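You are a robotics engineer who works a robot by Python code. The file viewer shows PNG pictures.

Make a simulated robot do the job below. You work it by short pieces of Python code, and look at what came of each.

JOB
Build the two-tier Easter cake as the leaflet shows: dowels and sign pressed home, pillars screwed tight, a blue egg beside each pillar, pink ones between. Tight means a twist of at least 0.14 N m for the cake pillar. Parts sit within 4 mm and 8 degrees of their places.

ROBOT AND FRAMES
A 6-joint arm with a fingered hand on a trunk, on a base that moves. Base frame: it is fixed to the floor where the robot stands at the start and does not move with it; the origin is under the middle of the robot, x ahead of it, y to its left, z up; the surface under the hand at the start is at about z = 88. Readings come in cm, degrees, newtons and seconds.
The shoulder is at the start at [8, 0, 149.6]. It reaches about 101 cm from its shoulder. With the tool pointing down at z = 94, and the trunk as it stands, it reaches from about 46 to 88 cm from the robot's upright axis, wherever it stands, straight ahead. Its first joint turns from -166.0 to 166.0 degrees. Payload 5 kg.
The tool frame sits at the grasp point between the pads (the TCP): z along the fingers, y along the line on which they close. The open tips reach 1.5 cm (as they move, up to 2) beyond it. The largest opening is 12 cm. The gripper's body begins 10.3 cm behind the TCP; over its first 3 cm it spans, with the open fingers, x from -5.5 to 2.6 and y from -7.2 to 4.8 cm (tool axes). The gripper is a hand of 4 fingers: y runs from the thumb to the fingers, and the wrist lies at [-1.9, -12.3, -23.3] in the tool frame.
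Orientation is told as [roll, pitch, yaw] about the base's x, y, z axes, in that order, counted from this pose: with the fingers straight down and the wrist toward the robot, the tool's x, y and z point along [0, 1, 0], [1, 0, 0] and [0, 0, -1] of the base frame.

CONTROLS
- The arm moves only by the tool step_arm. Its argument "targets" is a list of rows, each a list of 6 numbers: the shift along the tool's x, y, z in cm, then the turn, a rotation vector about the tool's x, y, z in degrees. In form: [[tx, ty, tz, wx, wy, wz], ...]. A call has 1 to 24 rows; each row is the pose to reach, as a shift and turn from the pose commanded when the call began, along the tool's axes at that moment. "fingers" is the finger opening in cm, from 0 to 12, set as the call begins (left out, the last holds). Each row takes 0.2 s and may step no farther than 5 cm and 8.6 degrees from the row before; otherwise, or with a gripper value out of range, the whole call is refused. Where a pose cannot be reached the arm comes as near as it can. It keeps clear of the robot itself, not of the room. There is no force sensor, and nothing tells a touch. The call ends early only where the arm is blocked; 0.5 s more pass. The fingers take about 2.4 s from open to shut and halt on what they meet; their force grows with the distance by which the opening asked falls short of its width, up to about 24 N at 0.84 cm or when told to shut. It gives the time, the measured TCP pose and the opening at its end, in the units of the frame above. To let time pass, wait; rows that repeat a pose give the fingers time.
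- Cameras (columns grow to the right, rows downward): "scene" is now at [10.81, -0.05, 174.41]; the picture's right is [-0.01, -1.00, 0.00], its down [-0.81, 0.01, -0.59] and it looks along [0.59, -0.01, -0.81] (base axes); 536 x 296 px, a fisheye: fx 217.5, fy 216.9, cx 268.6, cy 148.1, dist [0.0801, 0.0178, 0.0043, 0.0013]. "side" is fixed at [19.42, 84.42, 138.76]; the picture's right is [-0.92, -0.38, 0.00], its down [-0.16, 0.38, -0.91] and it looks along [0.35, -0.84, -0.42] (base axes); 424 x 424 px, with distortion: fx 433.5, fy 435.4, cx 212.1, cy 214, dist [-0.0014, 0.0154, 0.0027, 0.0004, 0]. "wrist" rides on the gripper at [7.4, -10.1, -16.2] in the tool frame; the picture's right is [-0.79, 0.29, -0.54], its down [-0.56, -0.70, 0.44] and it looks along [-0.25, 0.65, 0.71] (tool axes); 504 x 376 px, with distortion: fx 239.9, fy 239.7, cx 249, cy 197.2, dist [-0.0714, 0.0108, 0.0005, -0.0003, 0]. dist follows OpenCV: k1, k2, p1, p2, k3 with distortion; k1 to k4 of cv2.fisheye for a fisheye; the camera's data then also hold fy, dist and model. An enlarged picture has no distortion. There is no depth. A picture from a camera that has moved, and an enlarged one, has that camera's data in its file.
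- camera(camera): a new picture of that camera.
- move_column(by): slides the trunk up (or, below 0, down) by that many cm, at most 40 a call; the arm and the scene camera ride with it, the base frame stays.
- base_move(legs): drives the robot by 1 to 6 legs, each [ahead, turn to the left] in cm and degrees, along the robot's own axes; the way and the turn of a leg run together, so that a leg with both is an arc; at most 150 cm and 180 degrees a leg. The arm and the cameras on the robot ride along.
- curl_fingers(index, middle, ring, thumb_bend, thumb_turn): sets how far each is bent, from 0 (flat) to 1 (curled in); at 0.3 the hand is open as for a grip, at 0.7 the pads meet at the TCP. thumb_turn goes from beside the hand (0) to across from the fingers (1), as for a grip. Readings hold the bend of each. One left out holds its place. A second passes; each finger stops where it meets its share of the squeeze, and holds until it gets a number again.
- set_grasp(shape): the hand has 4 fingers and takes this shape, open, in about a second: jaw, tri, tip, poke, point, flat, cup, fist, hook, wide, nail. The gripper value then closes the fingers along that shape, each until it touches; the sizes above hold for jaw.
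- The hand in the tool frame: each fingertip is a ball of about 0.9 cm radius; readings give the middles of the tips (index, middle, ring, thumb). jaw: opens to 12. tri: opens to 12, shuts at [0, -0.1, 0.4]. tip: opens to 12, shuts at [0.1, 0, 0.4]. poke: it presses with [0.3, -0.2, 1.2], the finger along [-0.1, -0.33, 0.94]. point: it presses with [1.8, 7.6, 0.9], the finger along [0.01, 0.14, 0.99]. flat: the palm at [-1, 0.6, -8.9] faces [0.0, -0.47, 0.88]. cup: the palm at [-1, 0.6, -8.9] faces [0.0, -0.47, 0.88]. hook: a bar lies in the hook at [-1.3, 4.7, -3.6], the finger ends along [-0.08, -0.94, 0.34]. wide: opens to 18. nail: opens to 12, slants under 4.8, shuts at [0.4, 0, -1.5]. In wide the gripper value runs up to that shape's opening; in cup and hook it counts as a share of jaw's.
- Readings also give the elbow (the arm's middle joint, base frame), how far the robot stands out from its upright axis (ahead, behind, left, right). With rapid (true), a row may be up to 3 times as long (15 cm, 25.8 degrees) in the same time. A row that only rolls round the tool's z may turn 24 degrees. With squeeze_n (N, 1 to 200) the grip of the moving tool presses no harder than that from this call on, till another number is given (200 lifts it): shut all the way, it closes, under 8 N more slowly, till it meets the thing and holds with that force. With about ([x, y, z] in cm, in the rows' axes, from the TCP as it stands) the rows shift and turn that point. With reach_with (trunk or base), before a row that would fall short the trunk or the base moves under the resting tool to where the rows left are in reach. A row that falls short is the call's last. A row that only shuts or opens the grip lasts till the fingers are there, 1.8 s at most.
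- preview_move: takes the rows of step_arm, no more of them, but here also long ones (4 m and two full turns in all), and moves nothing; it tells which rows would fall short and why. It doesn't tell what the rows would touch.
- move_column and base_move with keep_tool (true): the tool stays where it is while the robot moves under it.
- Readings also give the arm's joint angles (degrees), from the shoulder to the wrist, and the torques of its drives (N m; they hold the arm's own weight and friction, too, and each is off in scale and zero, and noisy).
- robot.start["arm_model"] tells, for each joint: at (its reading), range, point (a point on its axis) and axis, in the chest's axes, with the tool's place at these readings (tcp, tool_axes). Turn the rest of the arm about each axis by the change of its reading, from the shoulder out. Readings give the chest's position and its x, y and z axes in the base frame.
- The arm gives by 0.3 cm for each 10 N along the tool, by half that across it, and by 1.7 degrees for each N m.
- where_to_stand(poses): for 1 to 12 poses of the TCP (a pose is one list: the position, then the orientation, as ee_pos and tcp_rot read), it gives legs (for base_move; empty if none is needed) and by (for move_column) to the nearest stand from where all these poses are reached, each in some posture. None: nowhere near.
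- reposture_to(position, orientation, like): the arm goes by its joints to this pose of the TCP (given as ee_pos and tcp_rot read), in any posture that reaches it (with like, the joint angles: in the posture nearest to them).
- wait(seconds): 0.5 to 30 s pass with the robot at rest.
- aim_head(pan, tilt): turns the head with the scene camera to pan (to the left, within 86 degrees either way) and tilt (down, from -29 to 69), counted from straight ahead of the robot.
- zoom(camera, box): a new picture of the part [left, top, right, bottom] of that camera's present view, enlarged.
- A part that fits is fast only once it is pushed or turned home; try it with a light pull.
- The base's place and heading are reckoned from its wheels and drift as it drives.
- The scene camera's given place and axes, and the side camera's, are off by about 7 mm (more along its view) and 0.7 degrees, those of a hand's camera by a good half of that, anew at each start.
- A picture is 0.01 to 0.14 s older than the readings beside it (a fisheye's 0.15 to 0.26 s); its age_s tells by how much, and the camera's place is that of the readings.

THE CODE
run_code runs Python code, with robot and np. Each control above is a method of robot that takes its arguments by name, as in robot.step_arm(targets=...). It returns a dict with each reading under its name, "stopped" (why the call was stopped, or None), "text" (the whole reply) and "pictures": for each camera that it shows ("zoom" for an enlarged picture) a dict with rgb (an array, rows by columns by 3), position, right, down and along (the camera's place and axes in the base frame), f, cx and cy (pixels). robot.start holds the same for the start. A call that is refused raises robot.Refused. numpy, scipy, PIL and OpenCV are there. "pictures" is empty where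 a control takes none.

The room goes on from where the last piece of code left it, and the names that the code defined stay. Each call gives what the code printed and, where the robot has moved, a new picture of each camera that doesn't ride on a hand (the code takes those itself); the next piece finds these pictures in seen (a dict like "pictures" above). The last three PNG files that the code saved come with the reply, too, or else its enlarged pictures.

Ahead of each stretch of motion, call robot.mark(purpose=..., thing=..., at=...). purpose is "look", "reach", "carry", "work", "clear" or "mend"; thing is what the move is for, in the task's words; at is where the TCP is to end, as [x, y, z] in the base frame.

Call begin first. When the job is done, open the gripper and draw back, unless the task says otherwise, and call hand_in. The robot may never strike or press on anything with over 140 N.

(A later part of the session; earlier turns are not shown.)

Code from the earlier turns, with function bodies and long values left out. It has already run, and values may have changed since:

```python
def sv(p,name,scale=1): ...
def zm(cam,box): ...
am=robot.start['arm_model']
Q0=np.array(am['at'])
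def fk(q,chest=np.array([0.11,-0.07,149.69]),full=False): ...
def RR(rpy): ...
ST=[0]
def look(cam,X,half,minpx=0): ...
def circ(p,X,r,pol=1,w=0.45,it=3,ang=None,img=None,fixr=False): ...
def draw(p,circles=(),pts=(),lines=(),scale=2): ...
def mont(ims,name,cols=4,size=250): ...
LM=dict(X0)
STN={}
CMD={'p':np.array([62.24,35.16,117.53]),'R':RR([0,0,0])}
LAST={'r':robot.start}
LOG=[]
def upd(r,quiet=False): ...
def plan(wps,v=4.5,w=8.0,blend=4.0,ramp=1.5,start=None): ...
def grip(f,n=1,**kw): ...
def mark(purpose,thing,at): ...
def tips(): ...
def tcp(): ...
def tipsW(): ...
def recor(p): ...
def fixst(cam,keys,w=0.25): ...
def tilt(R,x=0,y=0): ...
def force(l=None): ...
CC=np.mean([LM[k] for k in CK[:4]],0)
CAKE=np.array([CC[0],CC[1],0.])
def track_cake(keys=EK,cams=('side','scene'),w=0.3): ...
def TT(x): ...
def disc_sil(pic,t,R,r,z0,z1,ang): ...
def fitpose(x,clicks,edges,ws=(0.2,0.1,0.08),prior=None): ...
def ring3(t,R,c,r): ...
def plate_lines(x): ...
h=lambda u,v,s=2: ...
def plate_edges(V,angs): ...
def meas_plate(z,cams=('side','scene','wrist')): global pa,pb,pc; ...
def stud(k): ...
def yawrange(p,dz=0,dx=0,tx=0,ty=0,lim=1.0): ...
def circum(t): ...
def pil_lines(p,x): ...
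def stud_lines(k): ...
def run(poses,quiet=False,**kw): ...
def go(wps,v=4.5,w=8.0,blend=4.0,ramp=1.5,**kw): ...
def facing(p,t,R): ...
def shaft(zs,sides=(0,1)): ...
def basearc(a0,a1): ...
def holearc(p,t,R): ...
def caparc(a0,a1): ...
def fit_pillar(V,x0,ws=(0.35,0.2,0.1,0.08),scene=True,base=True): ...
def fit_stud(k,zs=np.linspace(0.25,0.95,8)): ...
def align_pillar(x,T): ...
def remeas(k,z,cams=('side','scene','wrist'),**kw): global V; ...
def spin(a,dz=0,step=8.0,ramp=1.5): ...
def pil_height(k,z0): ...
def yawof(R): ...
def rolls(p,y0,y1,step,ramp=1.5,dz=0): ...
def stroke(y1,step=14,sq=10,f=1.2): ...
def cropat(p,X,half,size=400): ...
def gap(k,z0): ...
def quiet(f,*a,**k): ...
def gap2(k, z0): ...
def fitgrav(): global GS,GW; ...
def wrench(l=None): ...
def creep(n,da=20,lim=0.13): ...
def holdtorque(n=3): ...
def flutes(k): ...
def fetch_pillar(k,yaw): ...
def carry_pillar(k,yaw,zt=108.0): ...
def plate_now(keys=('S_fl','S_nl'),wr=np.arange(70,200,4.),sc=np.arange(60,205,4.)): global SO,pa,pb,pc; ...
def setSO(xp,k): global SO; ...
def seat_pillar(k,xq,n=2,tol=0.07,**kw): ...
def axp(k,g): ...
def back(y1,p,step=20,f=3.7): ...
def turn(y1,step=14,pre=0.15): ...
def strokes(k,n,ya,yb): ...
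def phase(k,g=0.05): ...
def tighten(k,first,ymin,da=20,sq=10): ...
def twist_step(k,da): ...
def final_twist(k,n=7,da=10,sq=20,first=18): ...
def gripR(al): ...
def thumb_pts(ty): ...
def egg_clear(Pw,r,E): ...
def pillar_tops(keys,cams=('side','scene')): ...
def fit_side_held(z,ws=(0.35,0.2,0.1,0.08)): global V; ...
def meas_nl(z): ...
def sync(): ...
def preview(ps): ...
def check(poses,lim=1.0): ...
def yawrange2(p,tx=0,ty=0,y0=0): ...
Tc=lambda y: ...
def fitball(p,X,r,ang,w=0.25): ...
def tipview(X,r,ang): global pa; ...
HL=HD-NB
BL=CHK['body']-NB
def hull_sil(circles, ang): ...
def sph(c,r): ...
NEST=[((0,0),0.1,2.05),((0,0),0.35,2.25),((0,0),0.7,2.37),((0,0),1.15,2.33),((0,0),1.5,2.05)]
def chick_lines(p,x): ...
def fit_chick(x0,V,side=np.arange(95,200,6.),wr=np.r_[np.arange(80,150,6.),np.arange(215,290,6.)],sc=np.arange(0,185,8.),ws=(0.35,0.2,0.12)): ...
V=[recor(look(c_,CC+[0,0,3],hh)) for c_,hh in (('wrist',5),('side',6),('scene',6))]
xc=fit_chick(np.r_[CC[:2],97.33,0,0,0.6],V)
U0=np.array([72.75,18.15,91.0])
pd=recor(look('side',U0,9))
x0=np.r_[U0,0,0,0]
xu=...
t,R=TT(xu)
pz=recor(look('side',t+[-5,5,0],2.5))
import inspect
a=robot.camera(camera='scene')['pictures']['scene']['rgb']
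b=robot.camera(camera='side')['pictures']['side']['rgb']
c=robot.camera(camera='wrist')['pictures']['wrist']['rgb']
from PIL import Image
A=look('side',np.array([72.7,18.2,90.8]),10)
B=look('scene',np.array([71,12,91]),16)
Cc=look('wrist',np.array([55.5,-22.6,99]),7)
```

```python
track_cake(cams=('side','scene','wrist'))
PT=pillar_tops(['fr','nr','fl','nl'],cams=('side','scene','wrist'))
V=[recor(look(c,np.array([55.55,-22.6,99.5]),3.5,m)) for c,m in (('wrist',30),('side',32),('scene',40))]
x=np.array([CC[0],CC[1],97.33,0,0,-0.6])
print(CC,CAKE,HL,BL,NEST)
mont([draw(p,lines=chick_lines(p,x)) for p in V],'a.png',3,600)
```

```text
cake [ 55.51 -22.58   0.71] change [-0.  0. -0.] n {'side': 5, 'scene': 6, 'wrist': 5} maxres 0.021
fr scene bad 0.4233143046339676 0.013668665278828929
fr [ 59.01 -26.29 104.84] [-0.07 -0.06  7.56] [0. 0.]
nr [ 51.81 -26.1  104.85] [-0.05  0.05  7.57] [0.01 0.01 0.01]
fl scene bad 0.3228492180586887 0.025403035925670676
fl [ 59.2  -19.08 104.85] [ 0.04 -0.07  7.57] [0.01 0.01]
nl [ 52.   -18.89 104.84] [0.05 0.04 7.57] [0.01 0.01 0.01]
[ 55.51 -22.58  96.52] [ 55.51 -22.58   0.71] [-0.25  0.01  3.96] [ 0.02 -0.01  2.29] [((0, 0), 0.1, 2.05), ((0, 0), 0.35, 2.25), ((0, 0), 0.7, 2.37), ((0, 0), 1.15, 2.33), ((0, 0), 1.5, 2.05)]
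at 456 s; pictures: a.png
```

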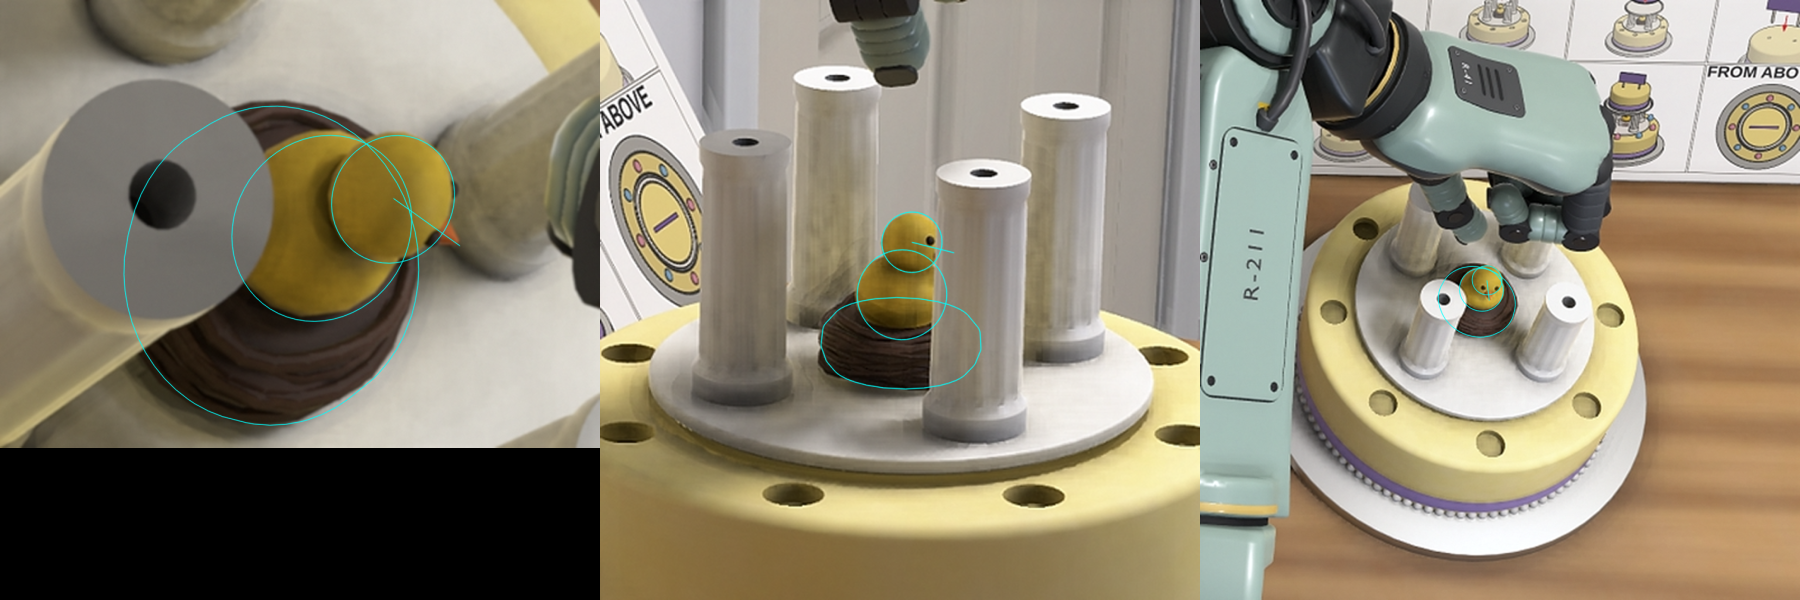

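```python
print(STN.get(('scene',ST[0])))
UPc=np.array([72.70,18.22,91.0])
V=[recor(look('side',UPc,9.5)),recor(look('scene',UPc,9.5))]
x0=np.r_[UPc,0,0,0]
def ang_to(p,c): d=p['position']-c; return np.degrees(np.arctan2(d[1],d[0]))
a0,a1=ang_to(V[0],UPc),ang_to(V[1],UPc)
angs=[a0+np.arange(-110,111,5.),a1+np.arange(-110,111,5.)]
xu=fitpose(x0,[],plate_edges(V,angs),ws=(0.25,0.12,0.08),prior=(x0,np.array([1,1,1,.05,.05,.05])))
t,R=TT(xu)
L=[ring3(t,R,[0,0,0],7.5),ring3(t,R,[0,0,-.4],7.5),ring3(t,R,[0,0,.25],7.2),ring3(t,R,[0,0,.25],6.85)]
mont([draw(p,lines=L) for p in V],'a.png',2,900)
mont([draw(p) for p in V],'b.png',2,900)
Ls=look('scene',np.array([76,-27,100]),12);sv(Ls,'c.png',2)
print(yawrange2(np.array([72.7,18.2,90.5])),yawrange2(np.array([55.5,-22.6,109])))
```

```text
[-0.   -0.02  0.    0.01  0.02  0.02]
pose [72.75 18.17 90.96 -0.01  0.   -0.  ] click [] edges [(45, np.float64(0.001), np.float64(0.01)), (45, np.float64(0.012), np.float64(0.016))]
Traceback (most recent call last):
  File "code106", line 11, in yawrange2
    ch=np.array(LAST['r']['chest position']);out=[];q0,e=ik(p,tilt(RR([0,0,y0]),tx,ty),np.array([0,10,0,110,0,-90,0.]),ch)
                                                         ~~^^^^^^^^^^^^^^^^^^^^^^^^^^^^^^^^^^^^^^^^^^^^^^^^^^^^^^^^^^^^^^^
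  File "code6", line 26, in ik
    s=least_squares(f,x0,bounds=(RG[J,0],RG[J,1]),xtol=1e-6,ftol=1e-6)
  File "code6", line 23, in f
    pp,Rr=fk(q,chest)
          ~~^^^^^^^^^
  File "code6", line 11, in fk
    pts[j]=R@PT[j]+t+chest
             ~~^^^
KeyError: 0
at 456 s; pictures: a.png, b.png, c.png
```

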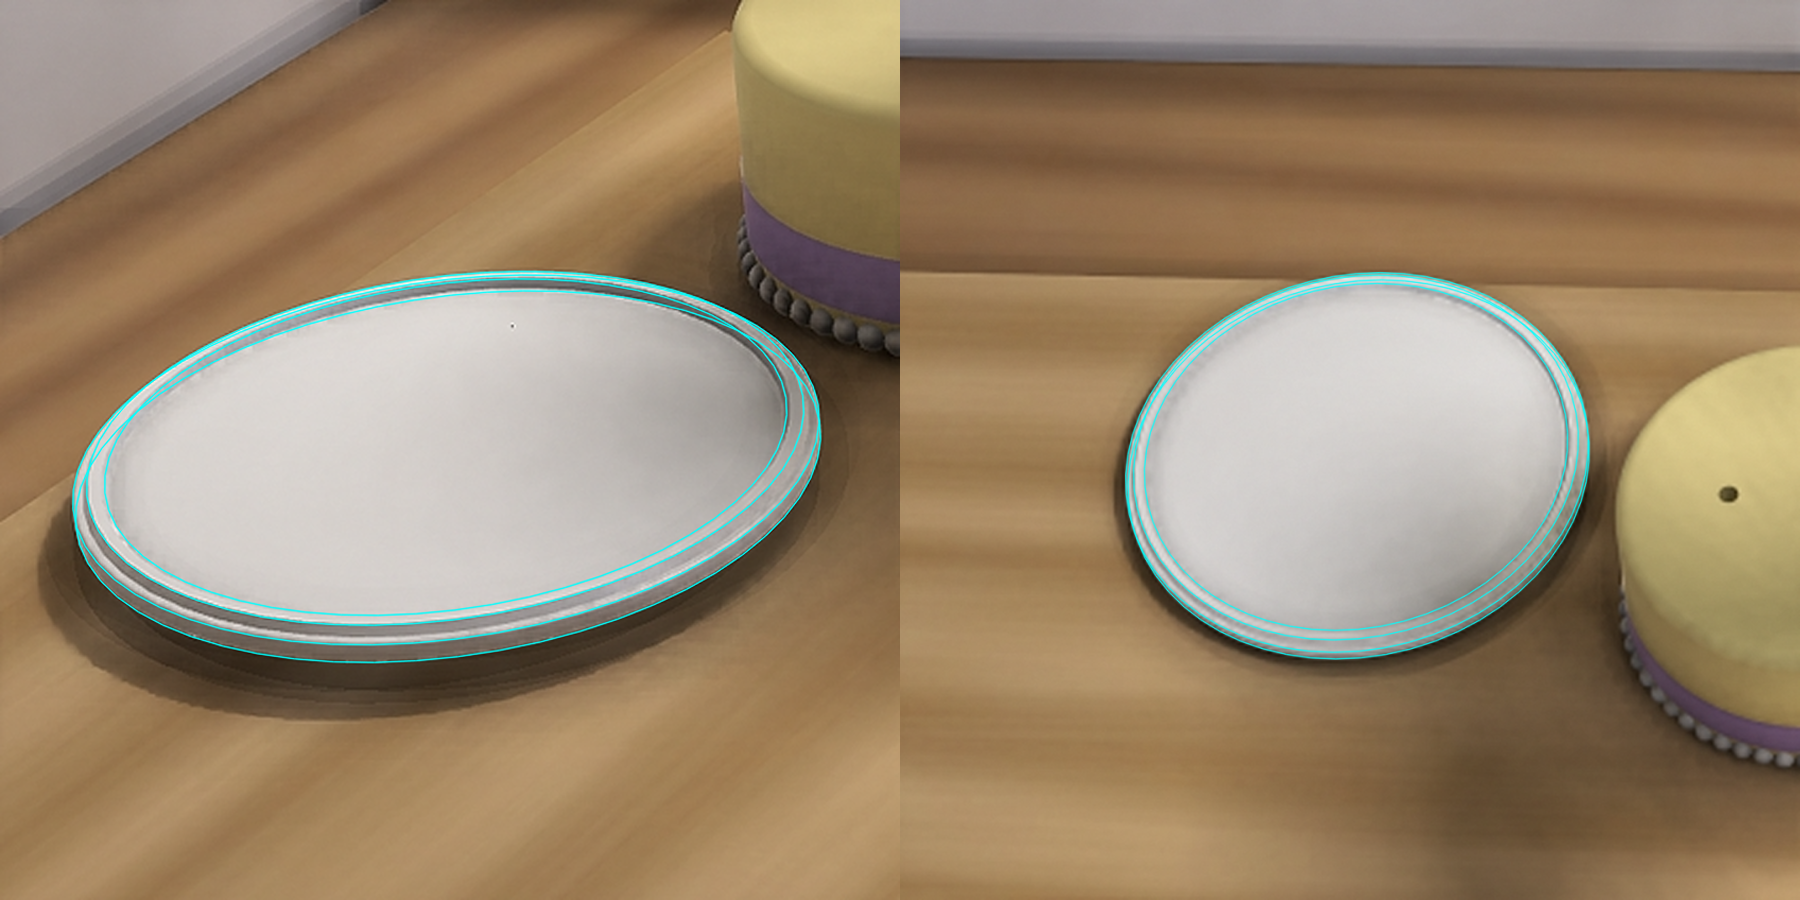

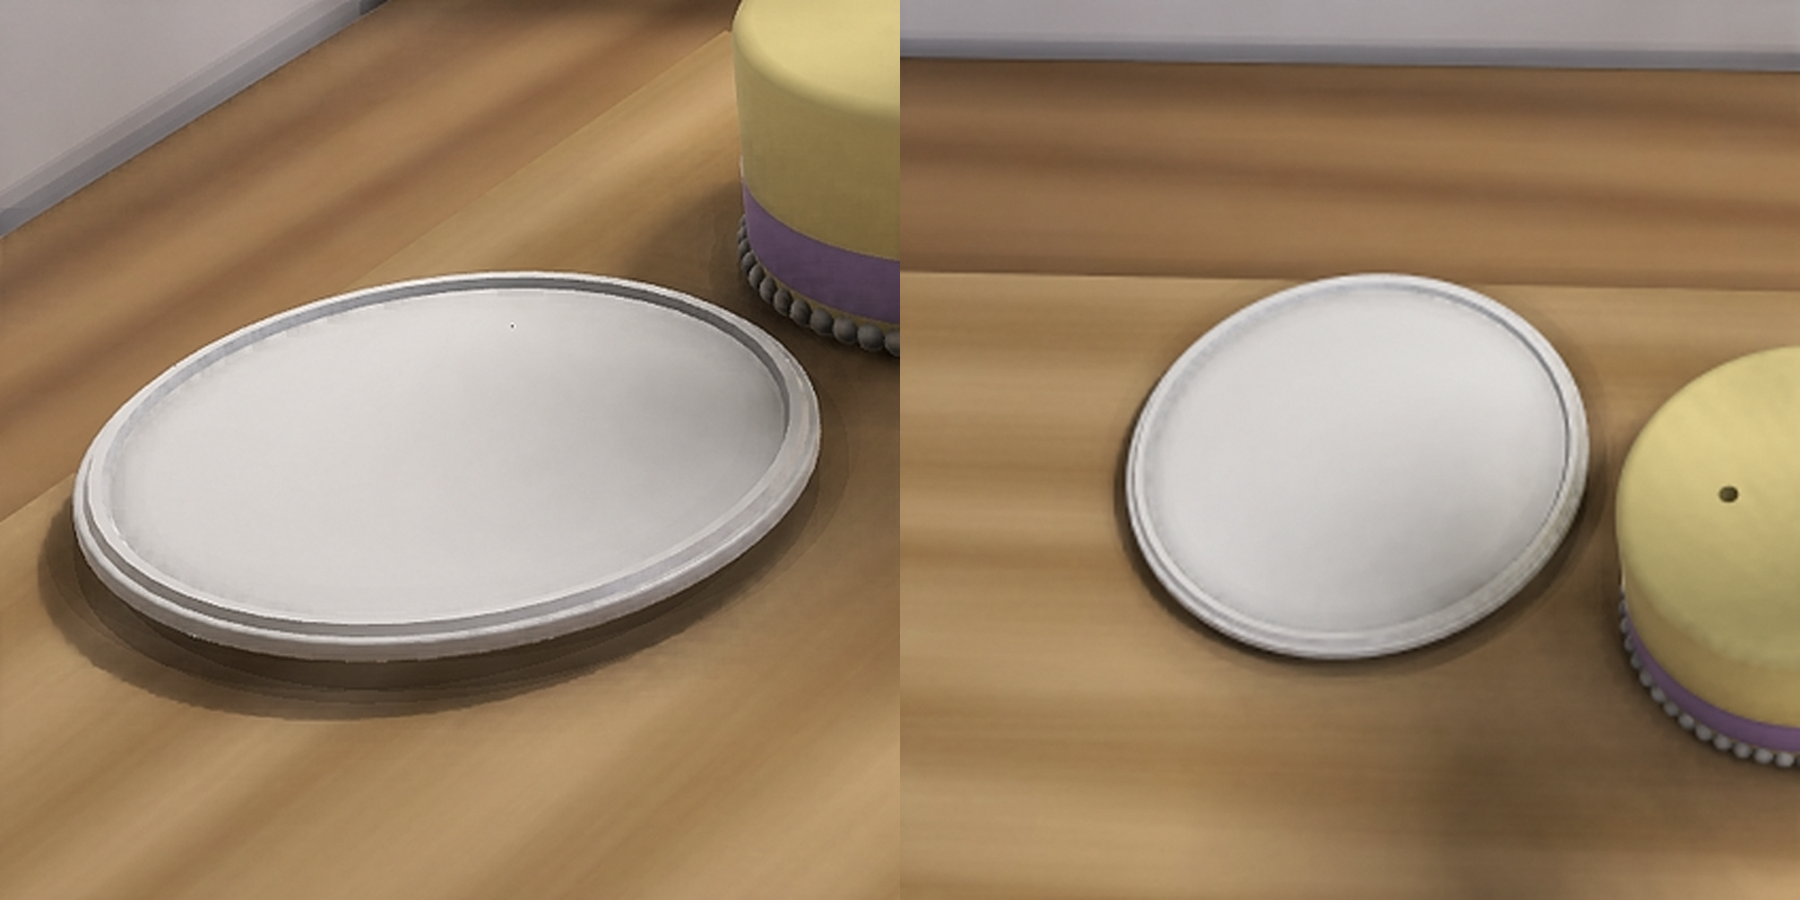

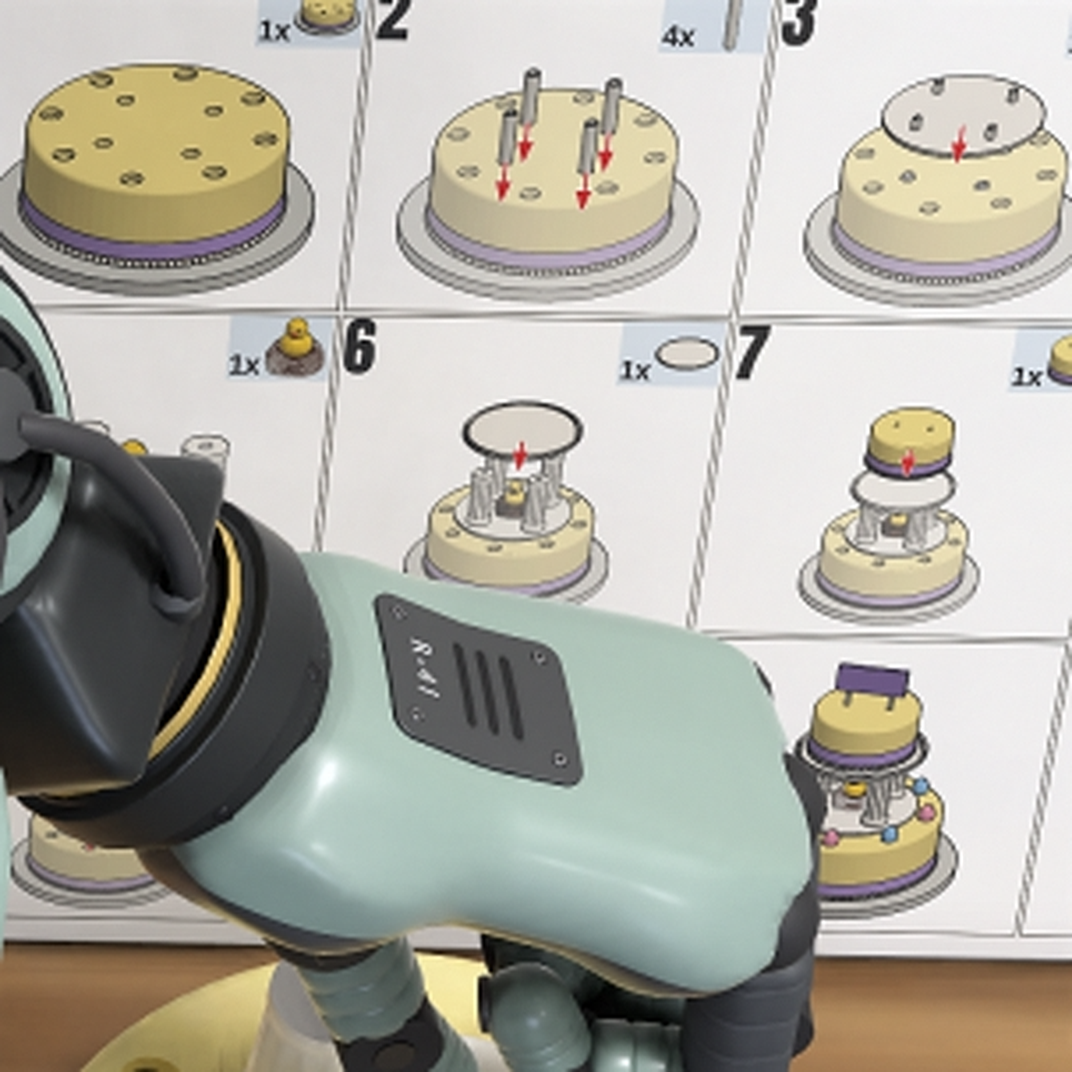

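```python
print(robot.start['arm_model'])
import types,dis,builtins
def gl(code):
    s={i.argval for i in dis.get_instructions(code) if i.opname=='LOAD_GLOBAL'}
    for c_ in code.co_consts:
        if isinstance(c_,types.CodeType): s|=gl(c_)
    return s
USED={}
for k_,v_ in list(globals().items()):
    if isinstance(v_,types.FunctionType):
        for n_ in gl(v_.__code__):
            if not hasattr(builtins,n_) and not isinstance(globals().get(n_),(types.FunctionType,types.ModuleType,type)): USED.setdefault(n_,[]).append(k_)
for n_,v_ in USED.items(): print(n_,v_[:6])
sv(np.zeros((8,8,3),np.uint8),'a.png')
```

```text
{'at': [-38.38, 36.12, 0.0, 99.99, -22.66, -104.4, 26.4], 'range': [[-164.0, 164.0], [-66.0, 124.0], [0.0, 0.0], [2.0, 147.0], [-164.0, 164.0], [-115.0, 115.0], [-172.0, 172.0]], 'point': [[7.98, -0.02, 10.51], [7.99, -0.02, 0.01], [13.63, 4.45, -9.86], [29.25, 16.83, -30.59], [37.35, 23.24, -25.43], [49.91, 33.19, -8.77], [54.12, 33.19, -14.36]], 'axis': [[0.0001, 0.0001, -1.0], [0.6209, -0.7839, 0.0], [0.0, 0.0, 0.0], [0.6209, -0.7839, 0.0], [0.5433, 0.4303, 0.7209], [0.3554, -0.8958, 0.267], [0.6016, 0.0006, -0.7988]], 'slides': [False, False, False, False, False, False, False], 'tcp': [62.19, 35.15, -32.07], 'tool_axes': [[-0.0002, 1.0, 0.0006], [1.0, 0.0002, -0.0002], [-0.0002, 0.0006, -1.0]]}
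robot ['zm', 'raw', 'run', 'mark', 'holdtorque', 'sync']
MapWrapper ['least_squares']
P ['Z', 'r2']
Q0 ['fk', 'links']
AX ['fk', 'links']
J ['fk', 'ik', 'links', 'force', 'yawrange', 'fitgrav']
am ['fk', 'links']
TA ['fk']
PT ['fk', 'links']
R0 ['RR', 'rpy']
RG ['ik', 'yawrange', '_check', 'yawrange2']
spline_filter ['map_coordinates']
_nd_image ['map_coordinates']
_prepad_for_spline_filter ['map_coordinates']
_ni_support ['map_coordinates', 'gaussian_filter']
gaussian_filter1d ['gaussian_filter']
CAL ['prep', 'BA', 'recor', 'fixst', 'track_cake']
ST ['prep', 'look', 'upd', 'fixst', 'track_cake']
RAW ['raw', 'look', 'BA']
FIX ['BA']
OBS ['BA', 'addobs']
STN ['BA', 'recor', 'fixst', 'track_cake']
LM ['BA', 'addobs', 'fetch_dowel', 'carry_dowel', 'fixst', 'meas_dowel']
LOG ['upd', 'force', 'turn', 'fitgrav', 'wrench', 'creep']
LAST ['upd', 'tips', 'tcp', '_check', 'yawrange2']
CMD ['upd', 'plan', 'rows', 'run', 'grip', 'align']
RAD ['addobs', 'fixst', 'track_cake']
UP ['align', 'insert_dowel', 'greg', 'cyl_sil', 'gripR']
FT ['pk']
Rp ['pk', 'press_dowel']
GW ['force', 'fitgrav', 'wrench']
GS ['force', 'fitgrav', 'wrench']
ims ['press_dowel']
ZC ['setcake', 'track_cake']
CL ['setcake', 'track_cake']
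CC ['setcake', 'meas_plate', 'gap', 'plate_now']
CK ['setcake']
CAKE ['track_cake', 'meas_plate', 'gap', 'creep', 'plate_now', 'strokes']
SL ['plate_lines', 'stud_edges', 'setSO']
pc ['meas_plate', 'plate_now']
CANG ['meas_plate', 'gap', 'plate_now']
pa ['meas_plate', 'plate_now', 'tipview']
pb ['meas_plate', 'plate_now']
ZP ['stud', 'pil_height', 'gap2', 'axp']
SO ['carry_pillar', 'remeas', 'seat_pillar', 'pil_height', 'gap', 'gap2']
V ['remeas', 'fit_side_held']
TOT ['strokes', 'tighten']
DL ['gripR']
NEST ['chick_lines', 'fit_chick']
HL ['chick_lines']
BL ['chick_lines']
BK ['chick_lines']
at 456 s; pictures: a.png
```

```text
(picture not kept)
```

```python
PT=np.array(robot.start['arm_model']['point'],float)
print(np.allclose(Q0,am['at']),fk(np.array(LAST['r']['joint angles']),np.array(LAST['r']['chest position']))[0],tcp()[0])
print(yawrange2(np.array([72.7,18.2,90.5])),yawrange2(np.array([55.5,-22.6,109])))
UPc=xu[:3].copy()
Rg=tilt(RR([0,0,35]),1.5)
Pg=UPc-Rg@np.array([-0.25,0.0,0]);Pg[2]=90.45
ps=check(plan([(np.array([57,-16,112]),None),(np.array([Pg[0]-2,Pg[1]-6,106]),Rg),(Pg+[0,0,6],Rg)],blend=8)) if False else None
Rm=tilt(RR([0,0,-70]),-9,-2.5)
ps=check(plan([(np.array([57.5,-16,111.5]),Rm),(np.array([Pg[0]-1.5,Pg[1]-4,104]),tilt(RR([0,0,22]),1)),(Pg+[0,0,5],Rg)],blend=8))
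print(len(ps),Pg)
mark('reach','upper plate',Pg)
upd(robot.set_grasp(shape='wide'))
run(ps,fingers=16.8,squeeze_n=8)
print(tips())
V=[look('side',UPc+[0,0,2],14),look('scene',UPc+[0,0,2],14),look('wrist',UPc,12)]
mont([draw(recor(p),circles=[(UPc,7.5)],pts=list(tipsW())) for p in V],'a.png',3,640)
```

```text
True [ 55.13 -22.61 109.08] [ 55.23 -22.55 109.07]
[-50, 65] [-100, 55]
18 [72.6  18.37 90.45]
t 457.3 ee [55.23, -22.58, 109.04] [-3.4, -12.1, -90.0] d [ 0.15 -0.2   0.12] [-0.11 -0.15  0.06] w 17.14 
t 461.6 ee [72.55, 18.31, 95.5] [-0.5, 1.6, 35.0] d [-0.05 -0.06  0.05] [-0.47 -0.2   0.01] w 16.84 
[[ 0.78  9.3  -1.27]
 [-1.4   9.33 -1.18]
 [-3.57  9.42 -1.71]
 [ 0.03 -9.43 -1.51]]
at 462 s; pictures: scene, side, a.png
```

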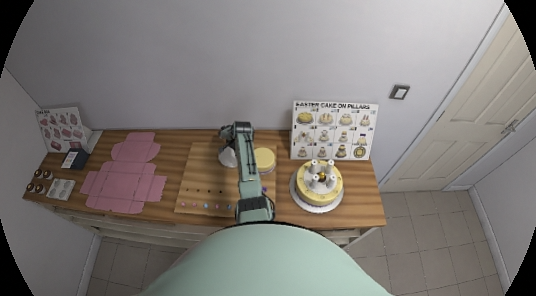

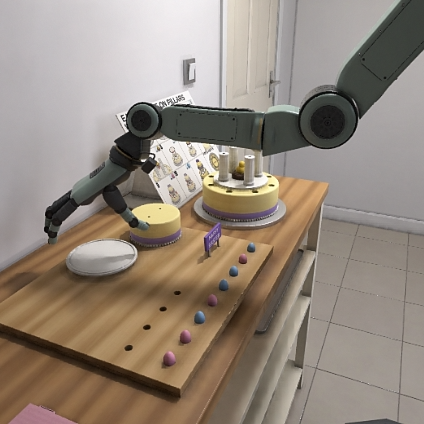

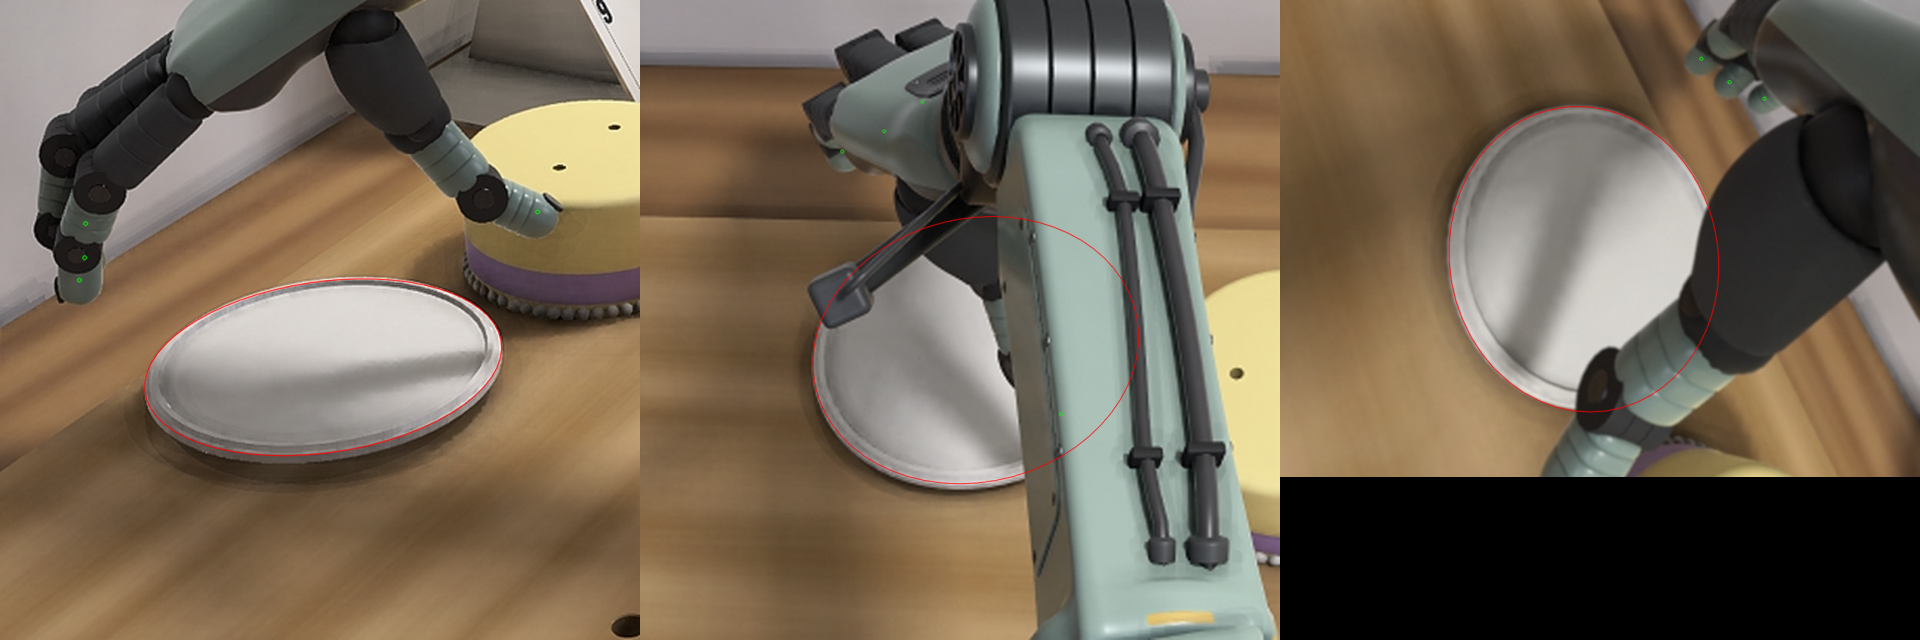

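```python
Pg[2]=90.58
Pg[:2]+= (Rg@np.array([0,0.1,0]))[:2]
go([(Pg,Rg,2.0)])
grip(13.5,squeeze_n=8)
print(tips(),tipsW())
V=[look('side',UPc+[0,0,1],12),look('scene',UPc+[0,0,2],14),look('wrist',UPc,12)]
mont([draw(recor(p),circles=[(UPc,7.5)],pts=list(tipsW())) for p in V],'a.png',3,640)
sv(look('side',tipsW()[3],4),'b.png',1.5);sv(look('side',tipsW()[0],4),'c.png',1.5)
```

```text
t 462.6 ee [72.84, 18.3, 90.49] [-0.4, 1.5, 34.9] d [ 0.16 -0.13 -0.09] [-0.33 -0.23 -0.09] w 16.84 
t 464.3 ee [72.92, 18.41, 90.72] [-0.6, 0.4, 35.0] d [ 0.24 -0.02  0.14] [ 0.14 -1.25  0.01] w 13.84 
[[ 0.74  8.02 -0.22]
 [-1.45  8.06 -0.16]
 [-3.6   7.34 -0.05]
 [ 0.22 -8.21 -0.49]] [[79.06 23.62 90.88]
 [80.35 21.85 90.84]
 [81.   19.67 90.76]
 [66.07 13.89 91.26]]
at 464 s; pictures: scene, side, a.png, b.png, c.png
```

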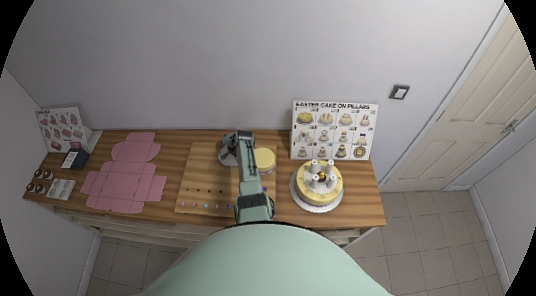

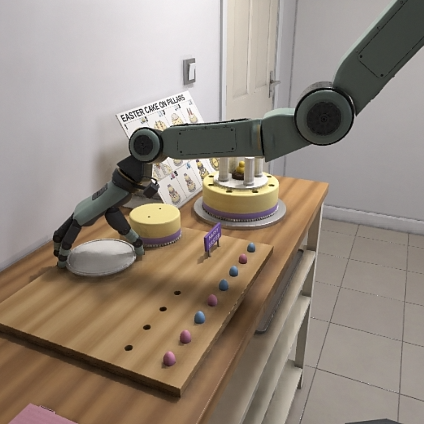

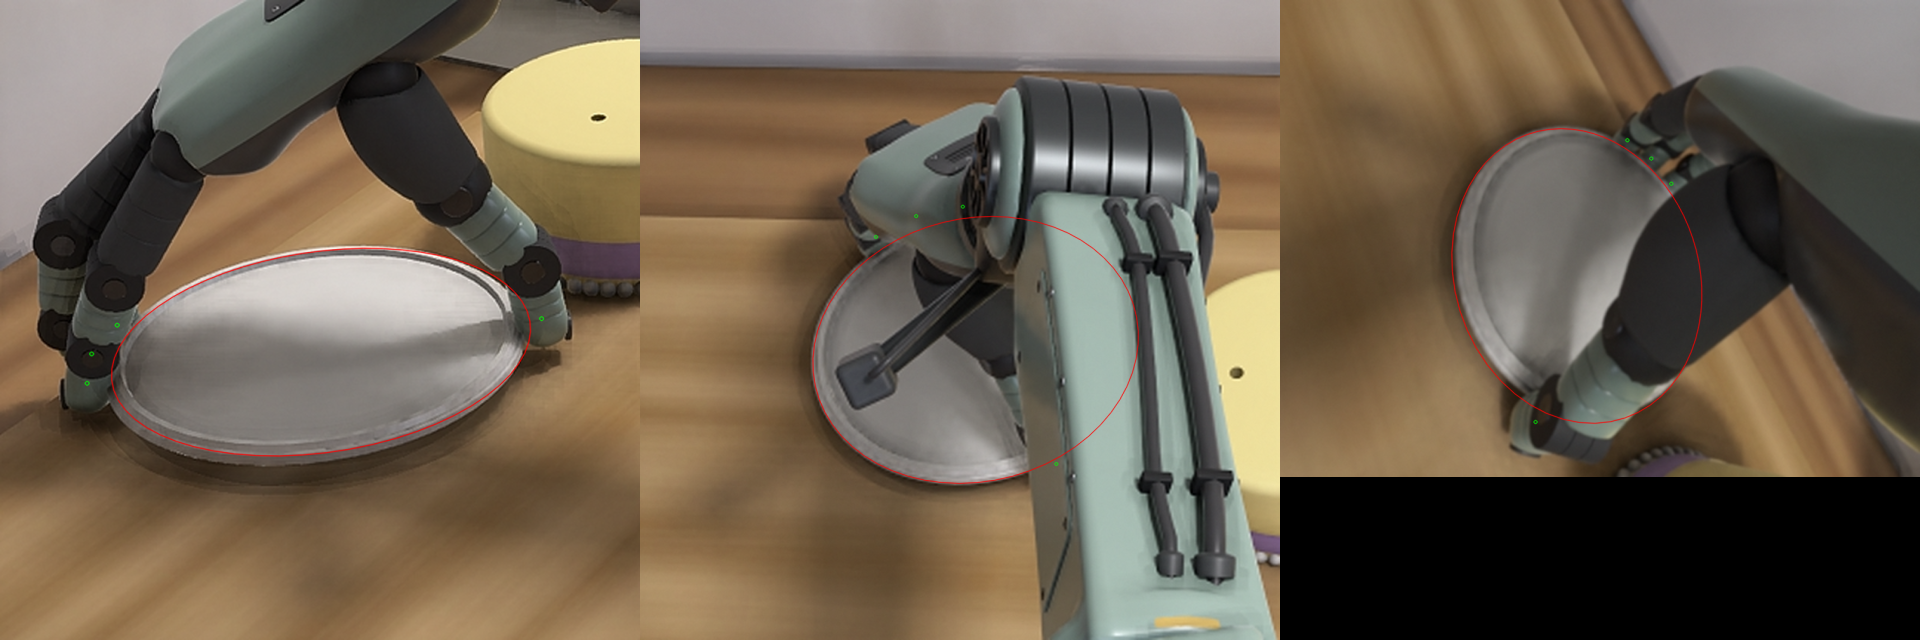

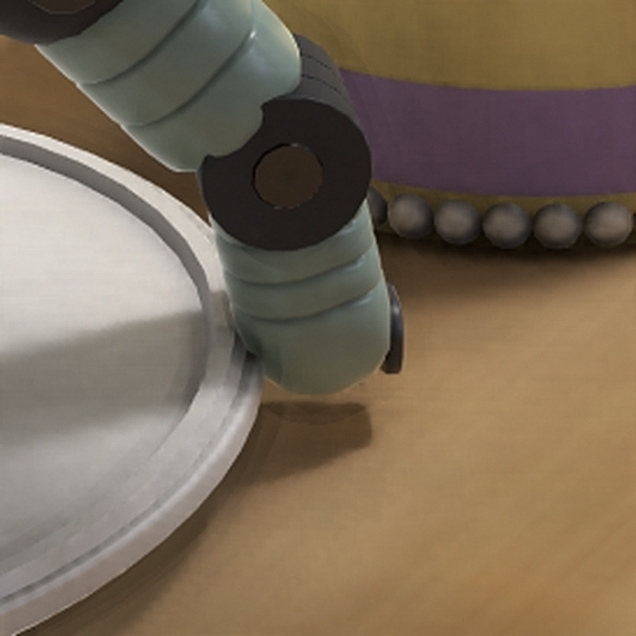

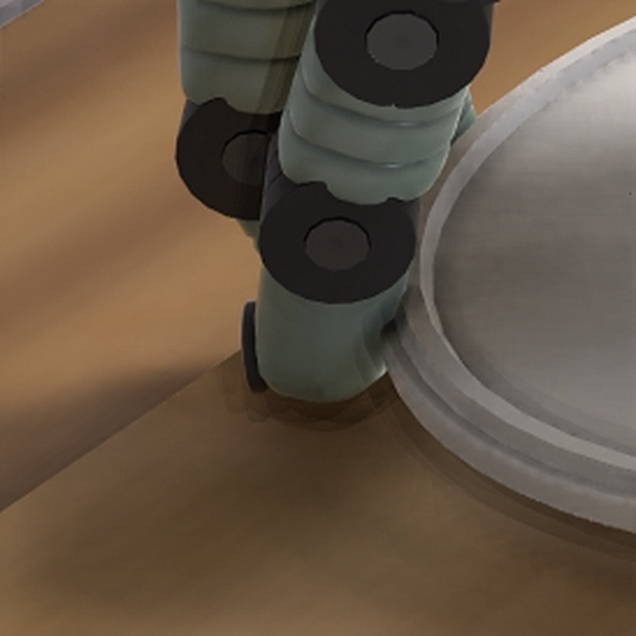

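```python
HOLES=np.array([LM['P'+k_] for k_ in ('fr','nr','nl','fl')]);HC=HOLES.mean(0)
HANG=np.mean([(np.degrees(np.arctan2(*(q_-HC)[1::-1]))%90)-45 for q_ in HOLES]);print(HC,HANG)
Ph=np.r_[HC[:2]+(Pg-UPc)[:2],108.6]
mark('carry','upper plate',[Ph[0],Ph[1],105.0])
go([(Pg+[0,0,3],Rg,1.2)])
t1=tips();print(t1,force()[0])
if LAST['r']['gripper_width']>13.65 and abs(t1[3,1]+8.2)<0.25:
    go([(Pg+[-1,-2,14],Rg,3.0),(np.array([62,-6,109.5]),Rg,3.5),(Ph,Rg,3.0)],blend=9,ramp=2.5)
    print(tips(),force()[0])
pc_=tcp()[0]+tcp()[1]@np.array([-0.3,-0.15,-0.3])
V=[look('side',pc_-[0,0,2],10),look('scene',pc_,11),look('wrist',pc_,10)]
mont([draw(recor(p),circles=[(pc_,7.5)]) for p in V],'a.png',3,640)
sv(look('side',pc_+[-3.6,3.6,-1.4],3,35),'b.png',2)
```

```text
[ 55.51 -22.59 104.84] -1.4970797027364267
t 465.5 ee [72.71, 18.38, 93.47] [-0.5, 1.6, 34.9] d [ 0.03 -0.05 -0.11] [-0.47 -0.2  -0.09] w 13.94 
[[ 0.79  7.87 -0.12]
 [-1.35  7.92  0.  ]
 [-3.6   7.34 -0.05]
 [ 0.09 -8.38 -0.47]] [-0.26 -0.56 -0.47]
t 469.8 ee [55.54, -22.47, 108.55] [-0.4, 1.5, 35.0] d [ 0.09 -0.14 -0.05] [-0.33 -0.23  0.01] w 13.51 
[[ 0.79  7.6  -0.01]
 [-1.39  7.73  0.15]
 [-3.63  7.69 -0.37]
 [ 0.09 -7.75 -0.12]] [ 0.71 -0.18 -0.28]
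at 470 s; pictures: scene, side, a.png, b.png
```

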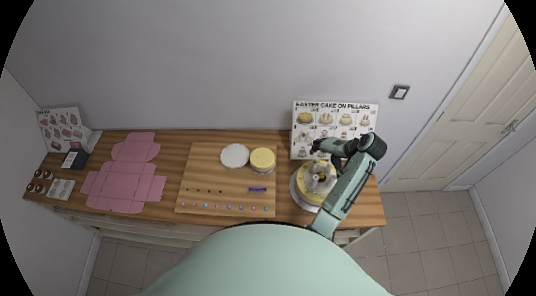

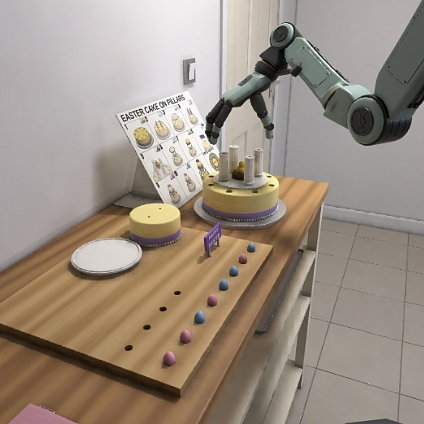

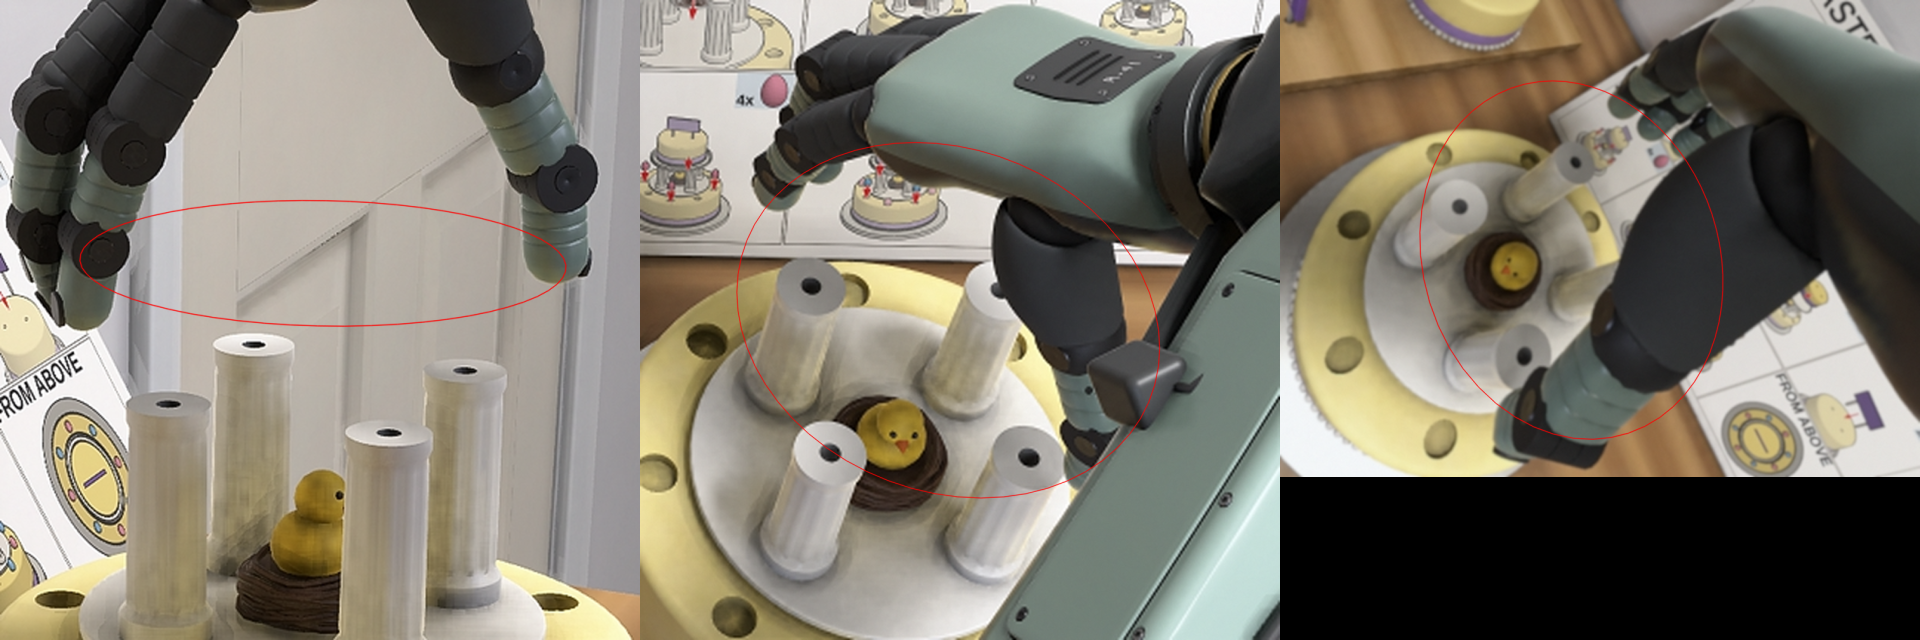

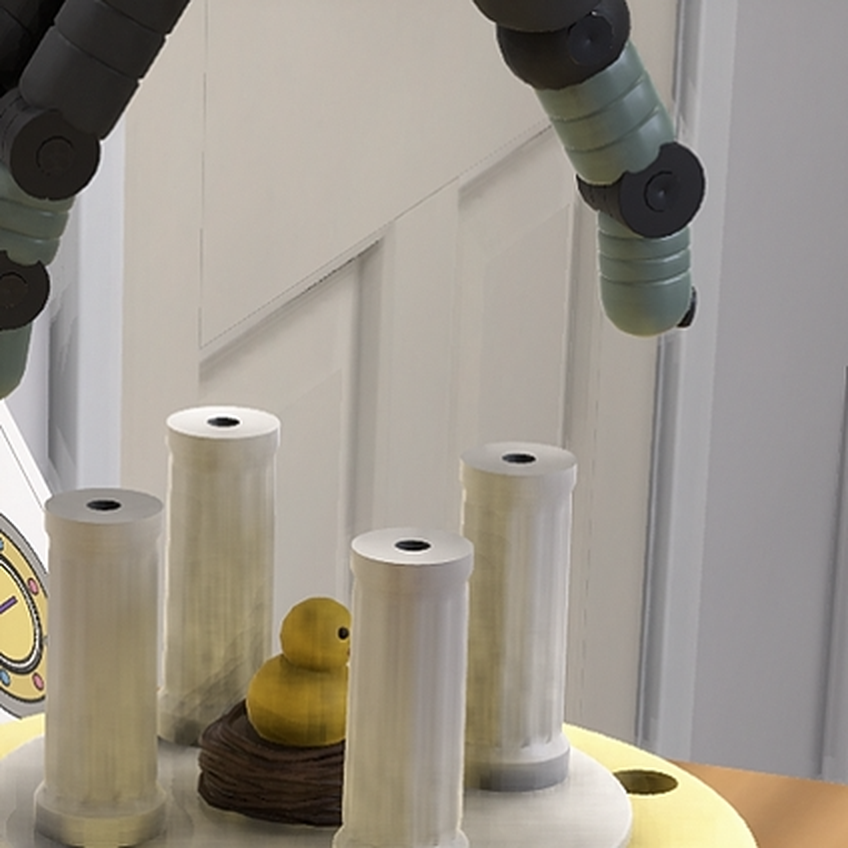

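```python
fixst('scene',['T1','T2','T3','T4','E_l','E_nl','E_fl'])
V=[recor(look('side',UPc+[-2,-4,0],14)),recor(look('scene',UPc+[-2,-4,0],14))]
mont([draw(p,circles=[(UPc,7.5),(LM['h1'],0.29),(LM['h2'],0.29)]) for p in V],'a.png',2,900)
for e_ in LOG[-8:]: print(e_[0],e_[1],e_[2],e_[5])
```

```text
scene station ['T1', 'T3', 'T4', 'E_l', 'E_nl', 'E_fl'] [ 0.04 -0.03 -0.06  0.   -0.01  0.04] maxres 0.023
455.0 [ 0.13 -0.04  0.08] [-0.01  0.14  0.4 ] [ 55.08 -22.38 101.62]
456.4 [ 0.15 -0.17  0.15] [-0.01 -0.15 -0.04] [ 55.08 -22.38 108.92]
457.3 [ 0.15 -0.2   0.12] [-0.11 -0.15  0.06] [ 55.08 -22.38 108.92]
461.6 [-0.05 -0.06  0.05] [-0.47 -0.2   0.01] [72.6  18.37 95.45]
462.6 [ 0.16 -0.13 -0.09] [-0.33 -0.23 -0.09] [72.68 18.43 90.58]
464.3 [ 0.24 -0.02  0.14] [ 0.14 -1.25  0.01] [72.68 18.43 90.58]
465.5 [ 0.03 -0.05 -0.11] [-0.47 -0.2  -0.09] [72.68 18.43 93.58]
469.8 [ 0.09 -0.14 -0.05] [-0.33 -0.23  0.01] [ 55.45 -22.33 108.6 ]
at 470 s; pictures: a.png
```

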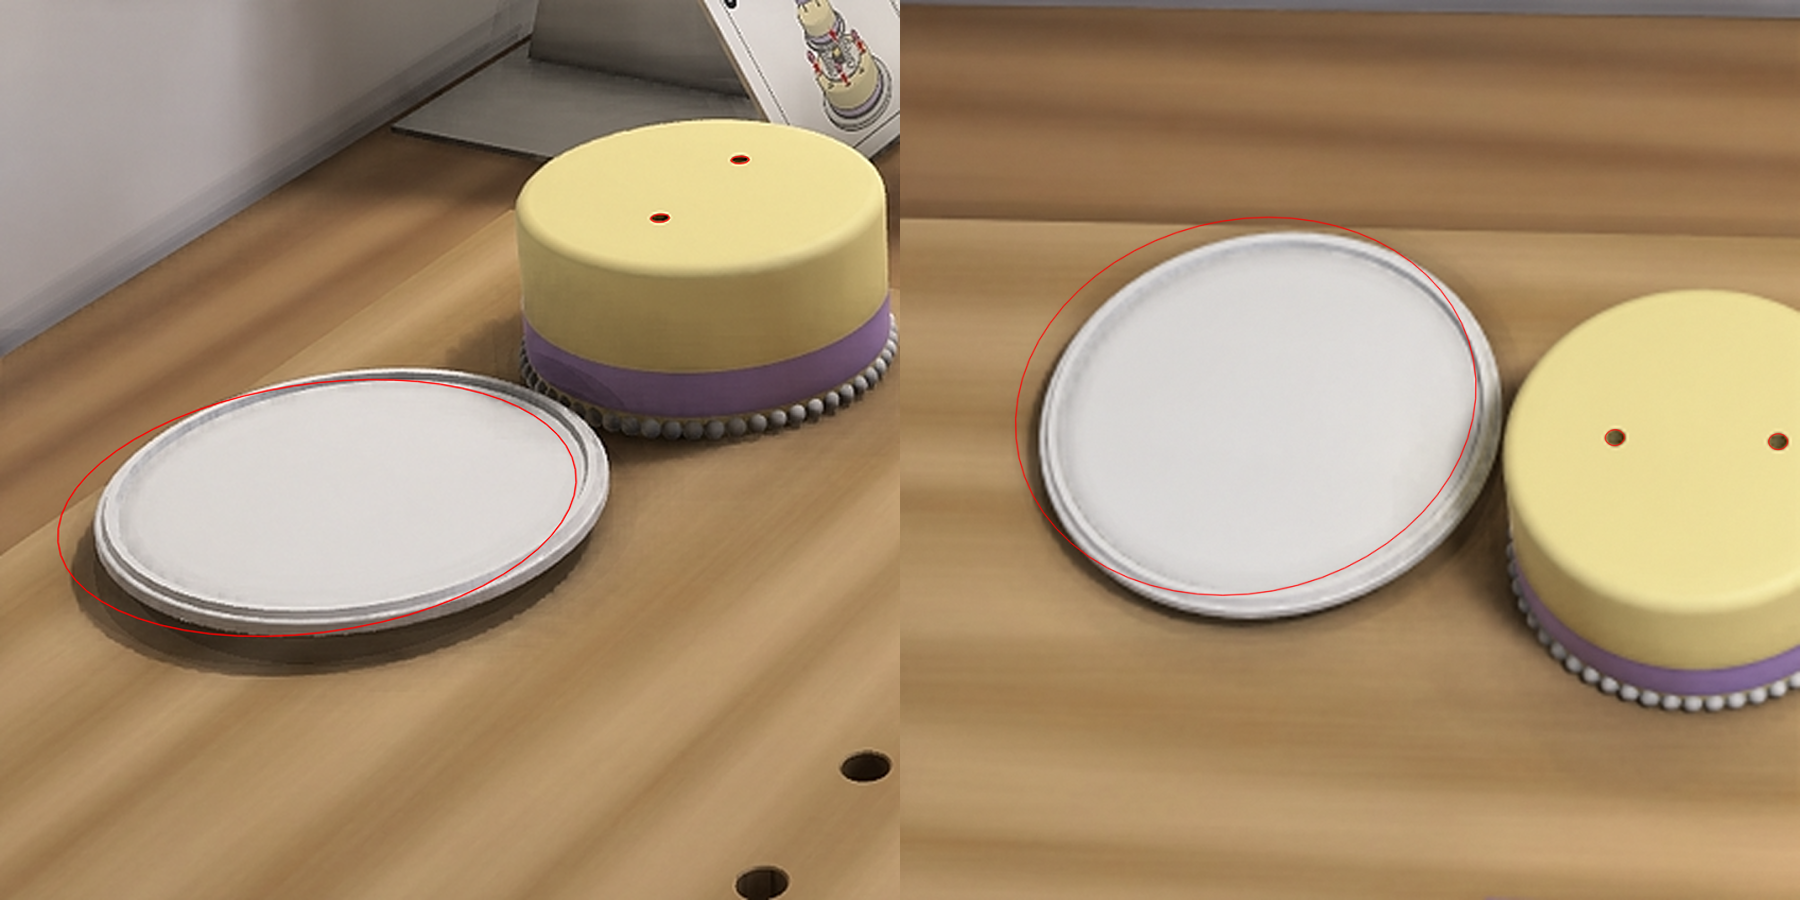

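```python
U0=UPc.copy();UPc=np.array([71.85,17.45,90.96])
V=[recor(look('side',UPc,9.5)),recor(look('scene',UPc,9.5))]
x0=np.r_[UPc,0,0,0]
angs=[ang_to(p,UPc)+np.arange(-110,111,5.) for p in V]
xu=fitpose(x0,[],plate_edges(V,angs),ws=(0.3,0.12,0.08),prior=(x0,np.array([1,1,.05,.05,.05,.05])))
def uplines(x):
    t,R=TT(x);return [ring3(t,R,[0,0,0],7.5),ring3(t,R,[0,0,-.4],7.5),ring3(t,R,[0,0,.25],6.85)]
mont([draw(p,lines=uplines(xu)) for p in V],'b.png',2,700)
UPc=xu[:3].copy()
assert np.linalg.norm(UPc-[71.85,17.45,90.96])<0.4
Rg=tilt(RR([0,0,33]),-0.7)
Pg=UPc-Rg@np.array([-0.3,-0.2,0]);Pg[2]=90.38
mark('mend','upper plate',Pg)
go([(np.array([62,-6,109]),Rg),(Pg+[0,0,13],Rg),(Pg+[0,0,4],Rg,3.0),(Pg,Rg,1.8)],blend=7,fingers=16.8,squeeze_n=6)
print(tips(),force()[0])
grip(13.5,squeeze_n=6)
print(tips(),tipsW(),force()[0])
mont([draw(recor(look('side',X_,3.5)),pts=list(tipsW())) for X_ in (tipsW()[0],tipsW()[3])],'a.png',2,700)
```

```text
pose [72.13 17.31 90.97 -0.03  0.01 -0.  ] click [] edges [(45, np.float64(-0.0), np.float64(0.007)), (44, np.float64(0.014), np.float64(0.017))]
t 473.7 ee [72.13, 17.55, 90.49] [-0.4, -0.6, 33.0] d [-0.01 -0.12  0.11] [-0.39 -0.13 -0.  ] w 16.96 
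[[ 0.76  9.19 -1.31]
 [-1.46  9.33 -1.27]
 [-3.55  9.36 -1.68]
 [-0.02 -9.42 -1.53]] [ 0.62  0.17 -1.14]
t 474.8 ee [72.17, 17.57, 90.48] [-0.5, -1.0, 32.9] d [ 0.03 -0.1   0.1 ] [-0.26 -0.52 -0.11] w 14.9 
[[ 0.86  7.96 -0.39]
 [-1.39  8.05 -0.24]
 [-3.54  7.73 -0.36]
 [ 0.01 -8.84 -0.66]] [[78.38 22.61 91.  ]
 [79.68 20.77 90.87]
 [80.57 18.79 91.01]
 [64.73 12.78 90.99]] [1.31 0.81 2.53]
at 475 s; pictures: scene, side, b.png, a.png
```

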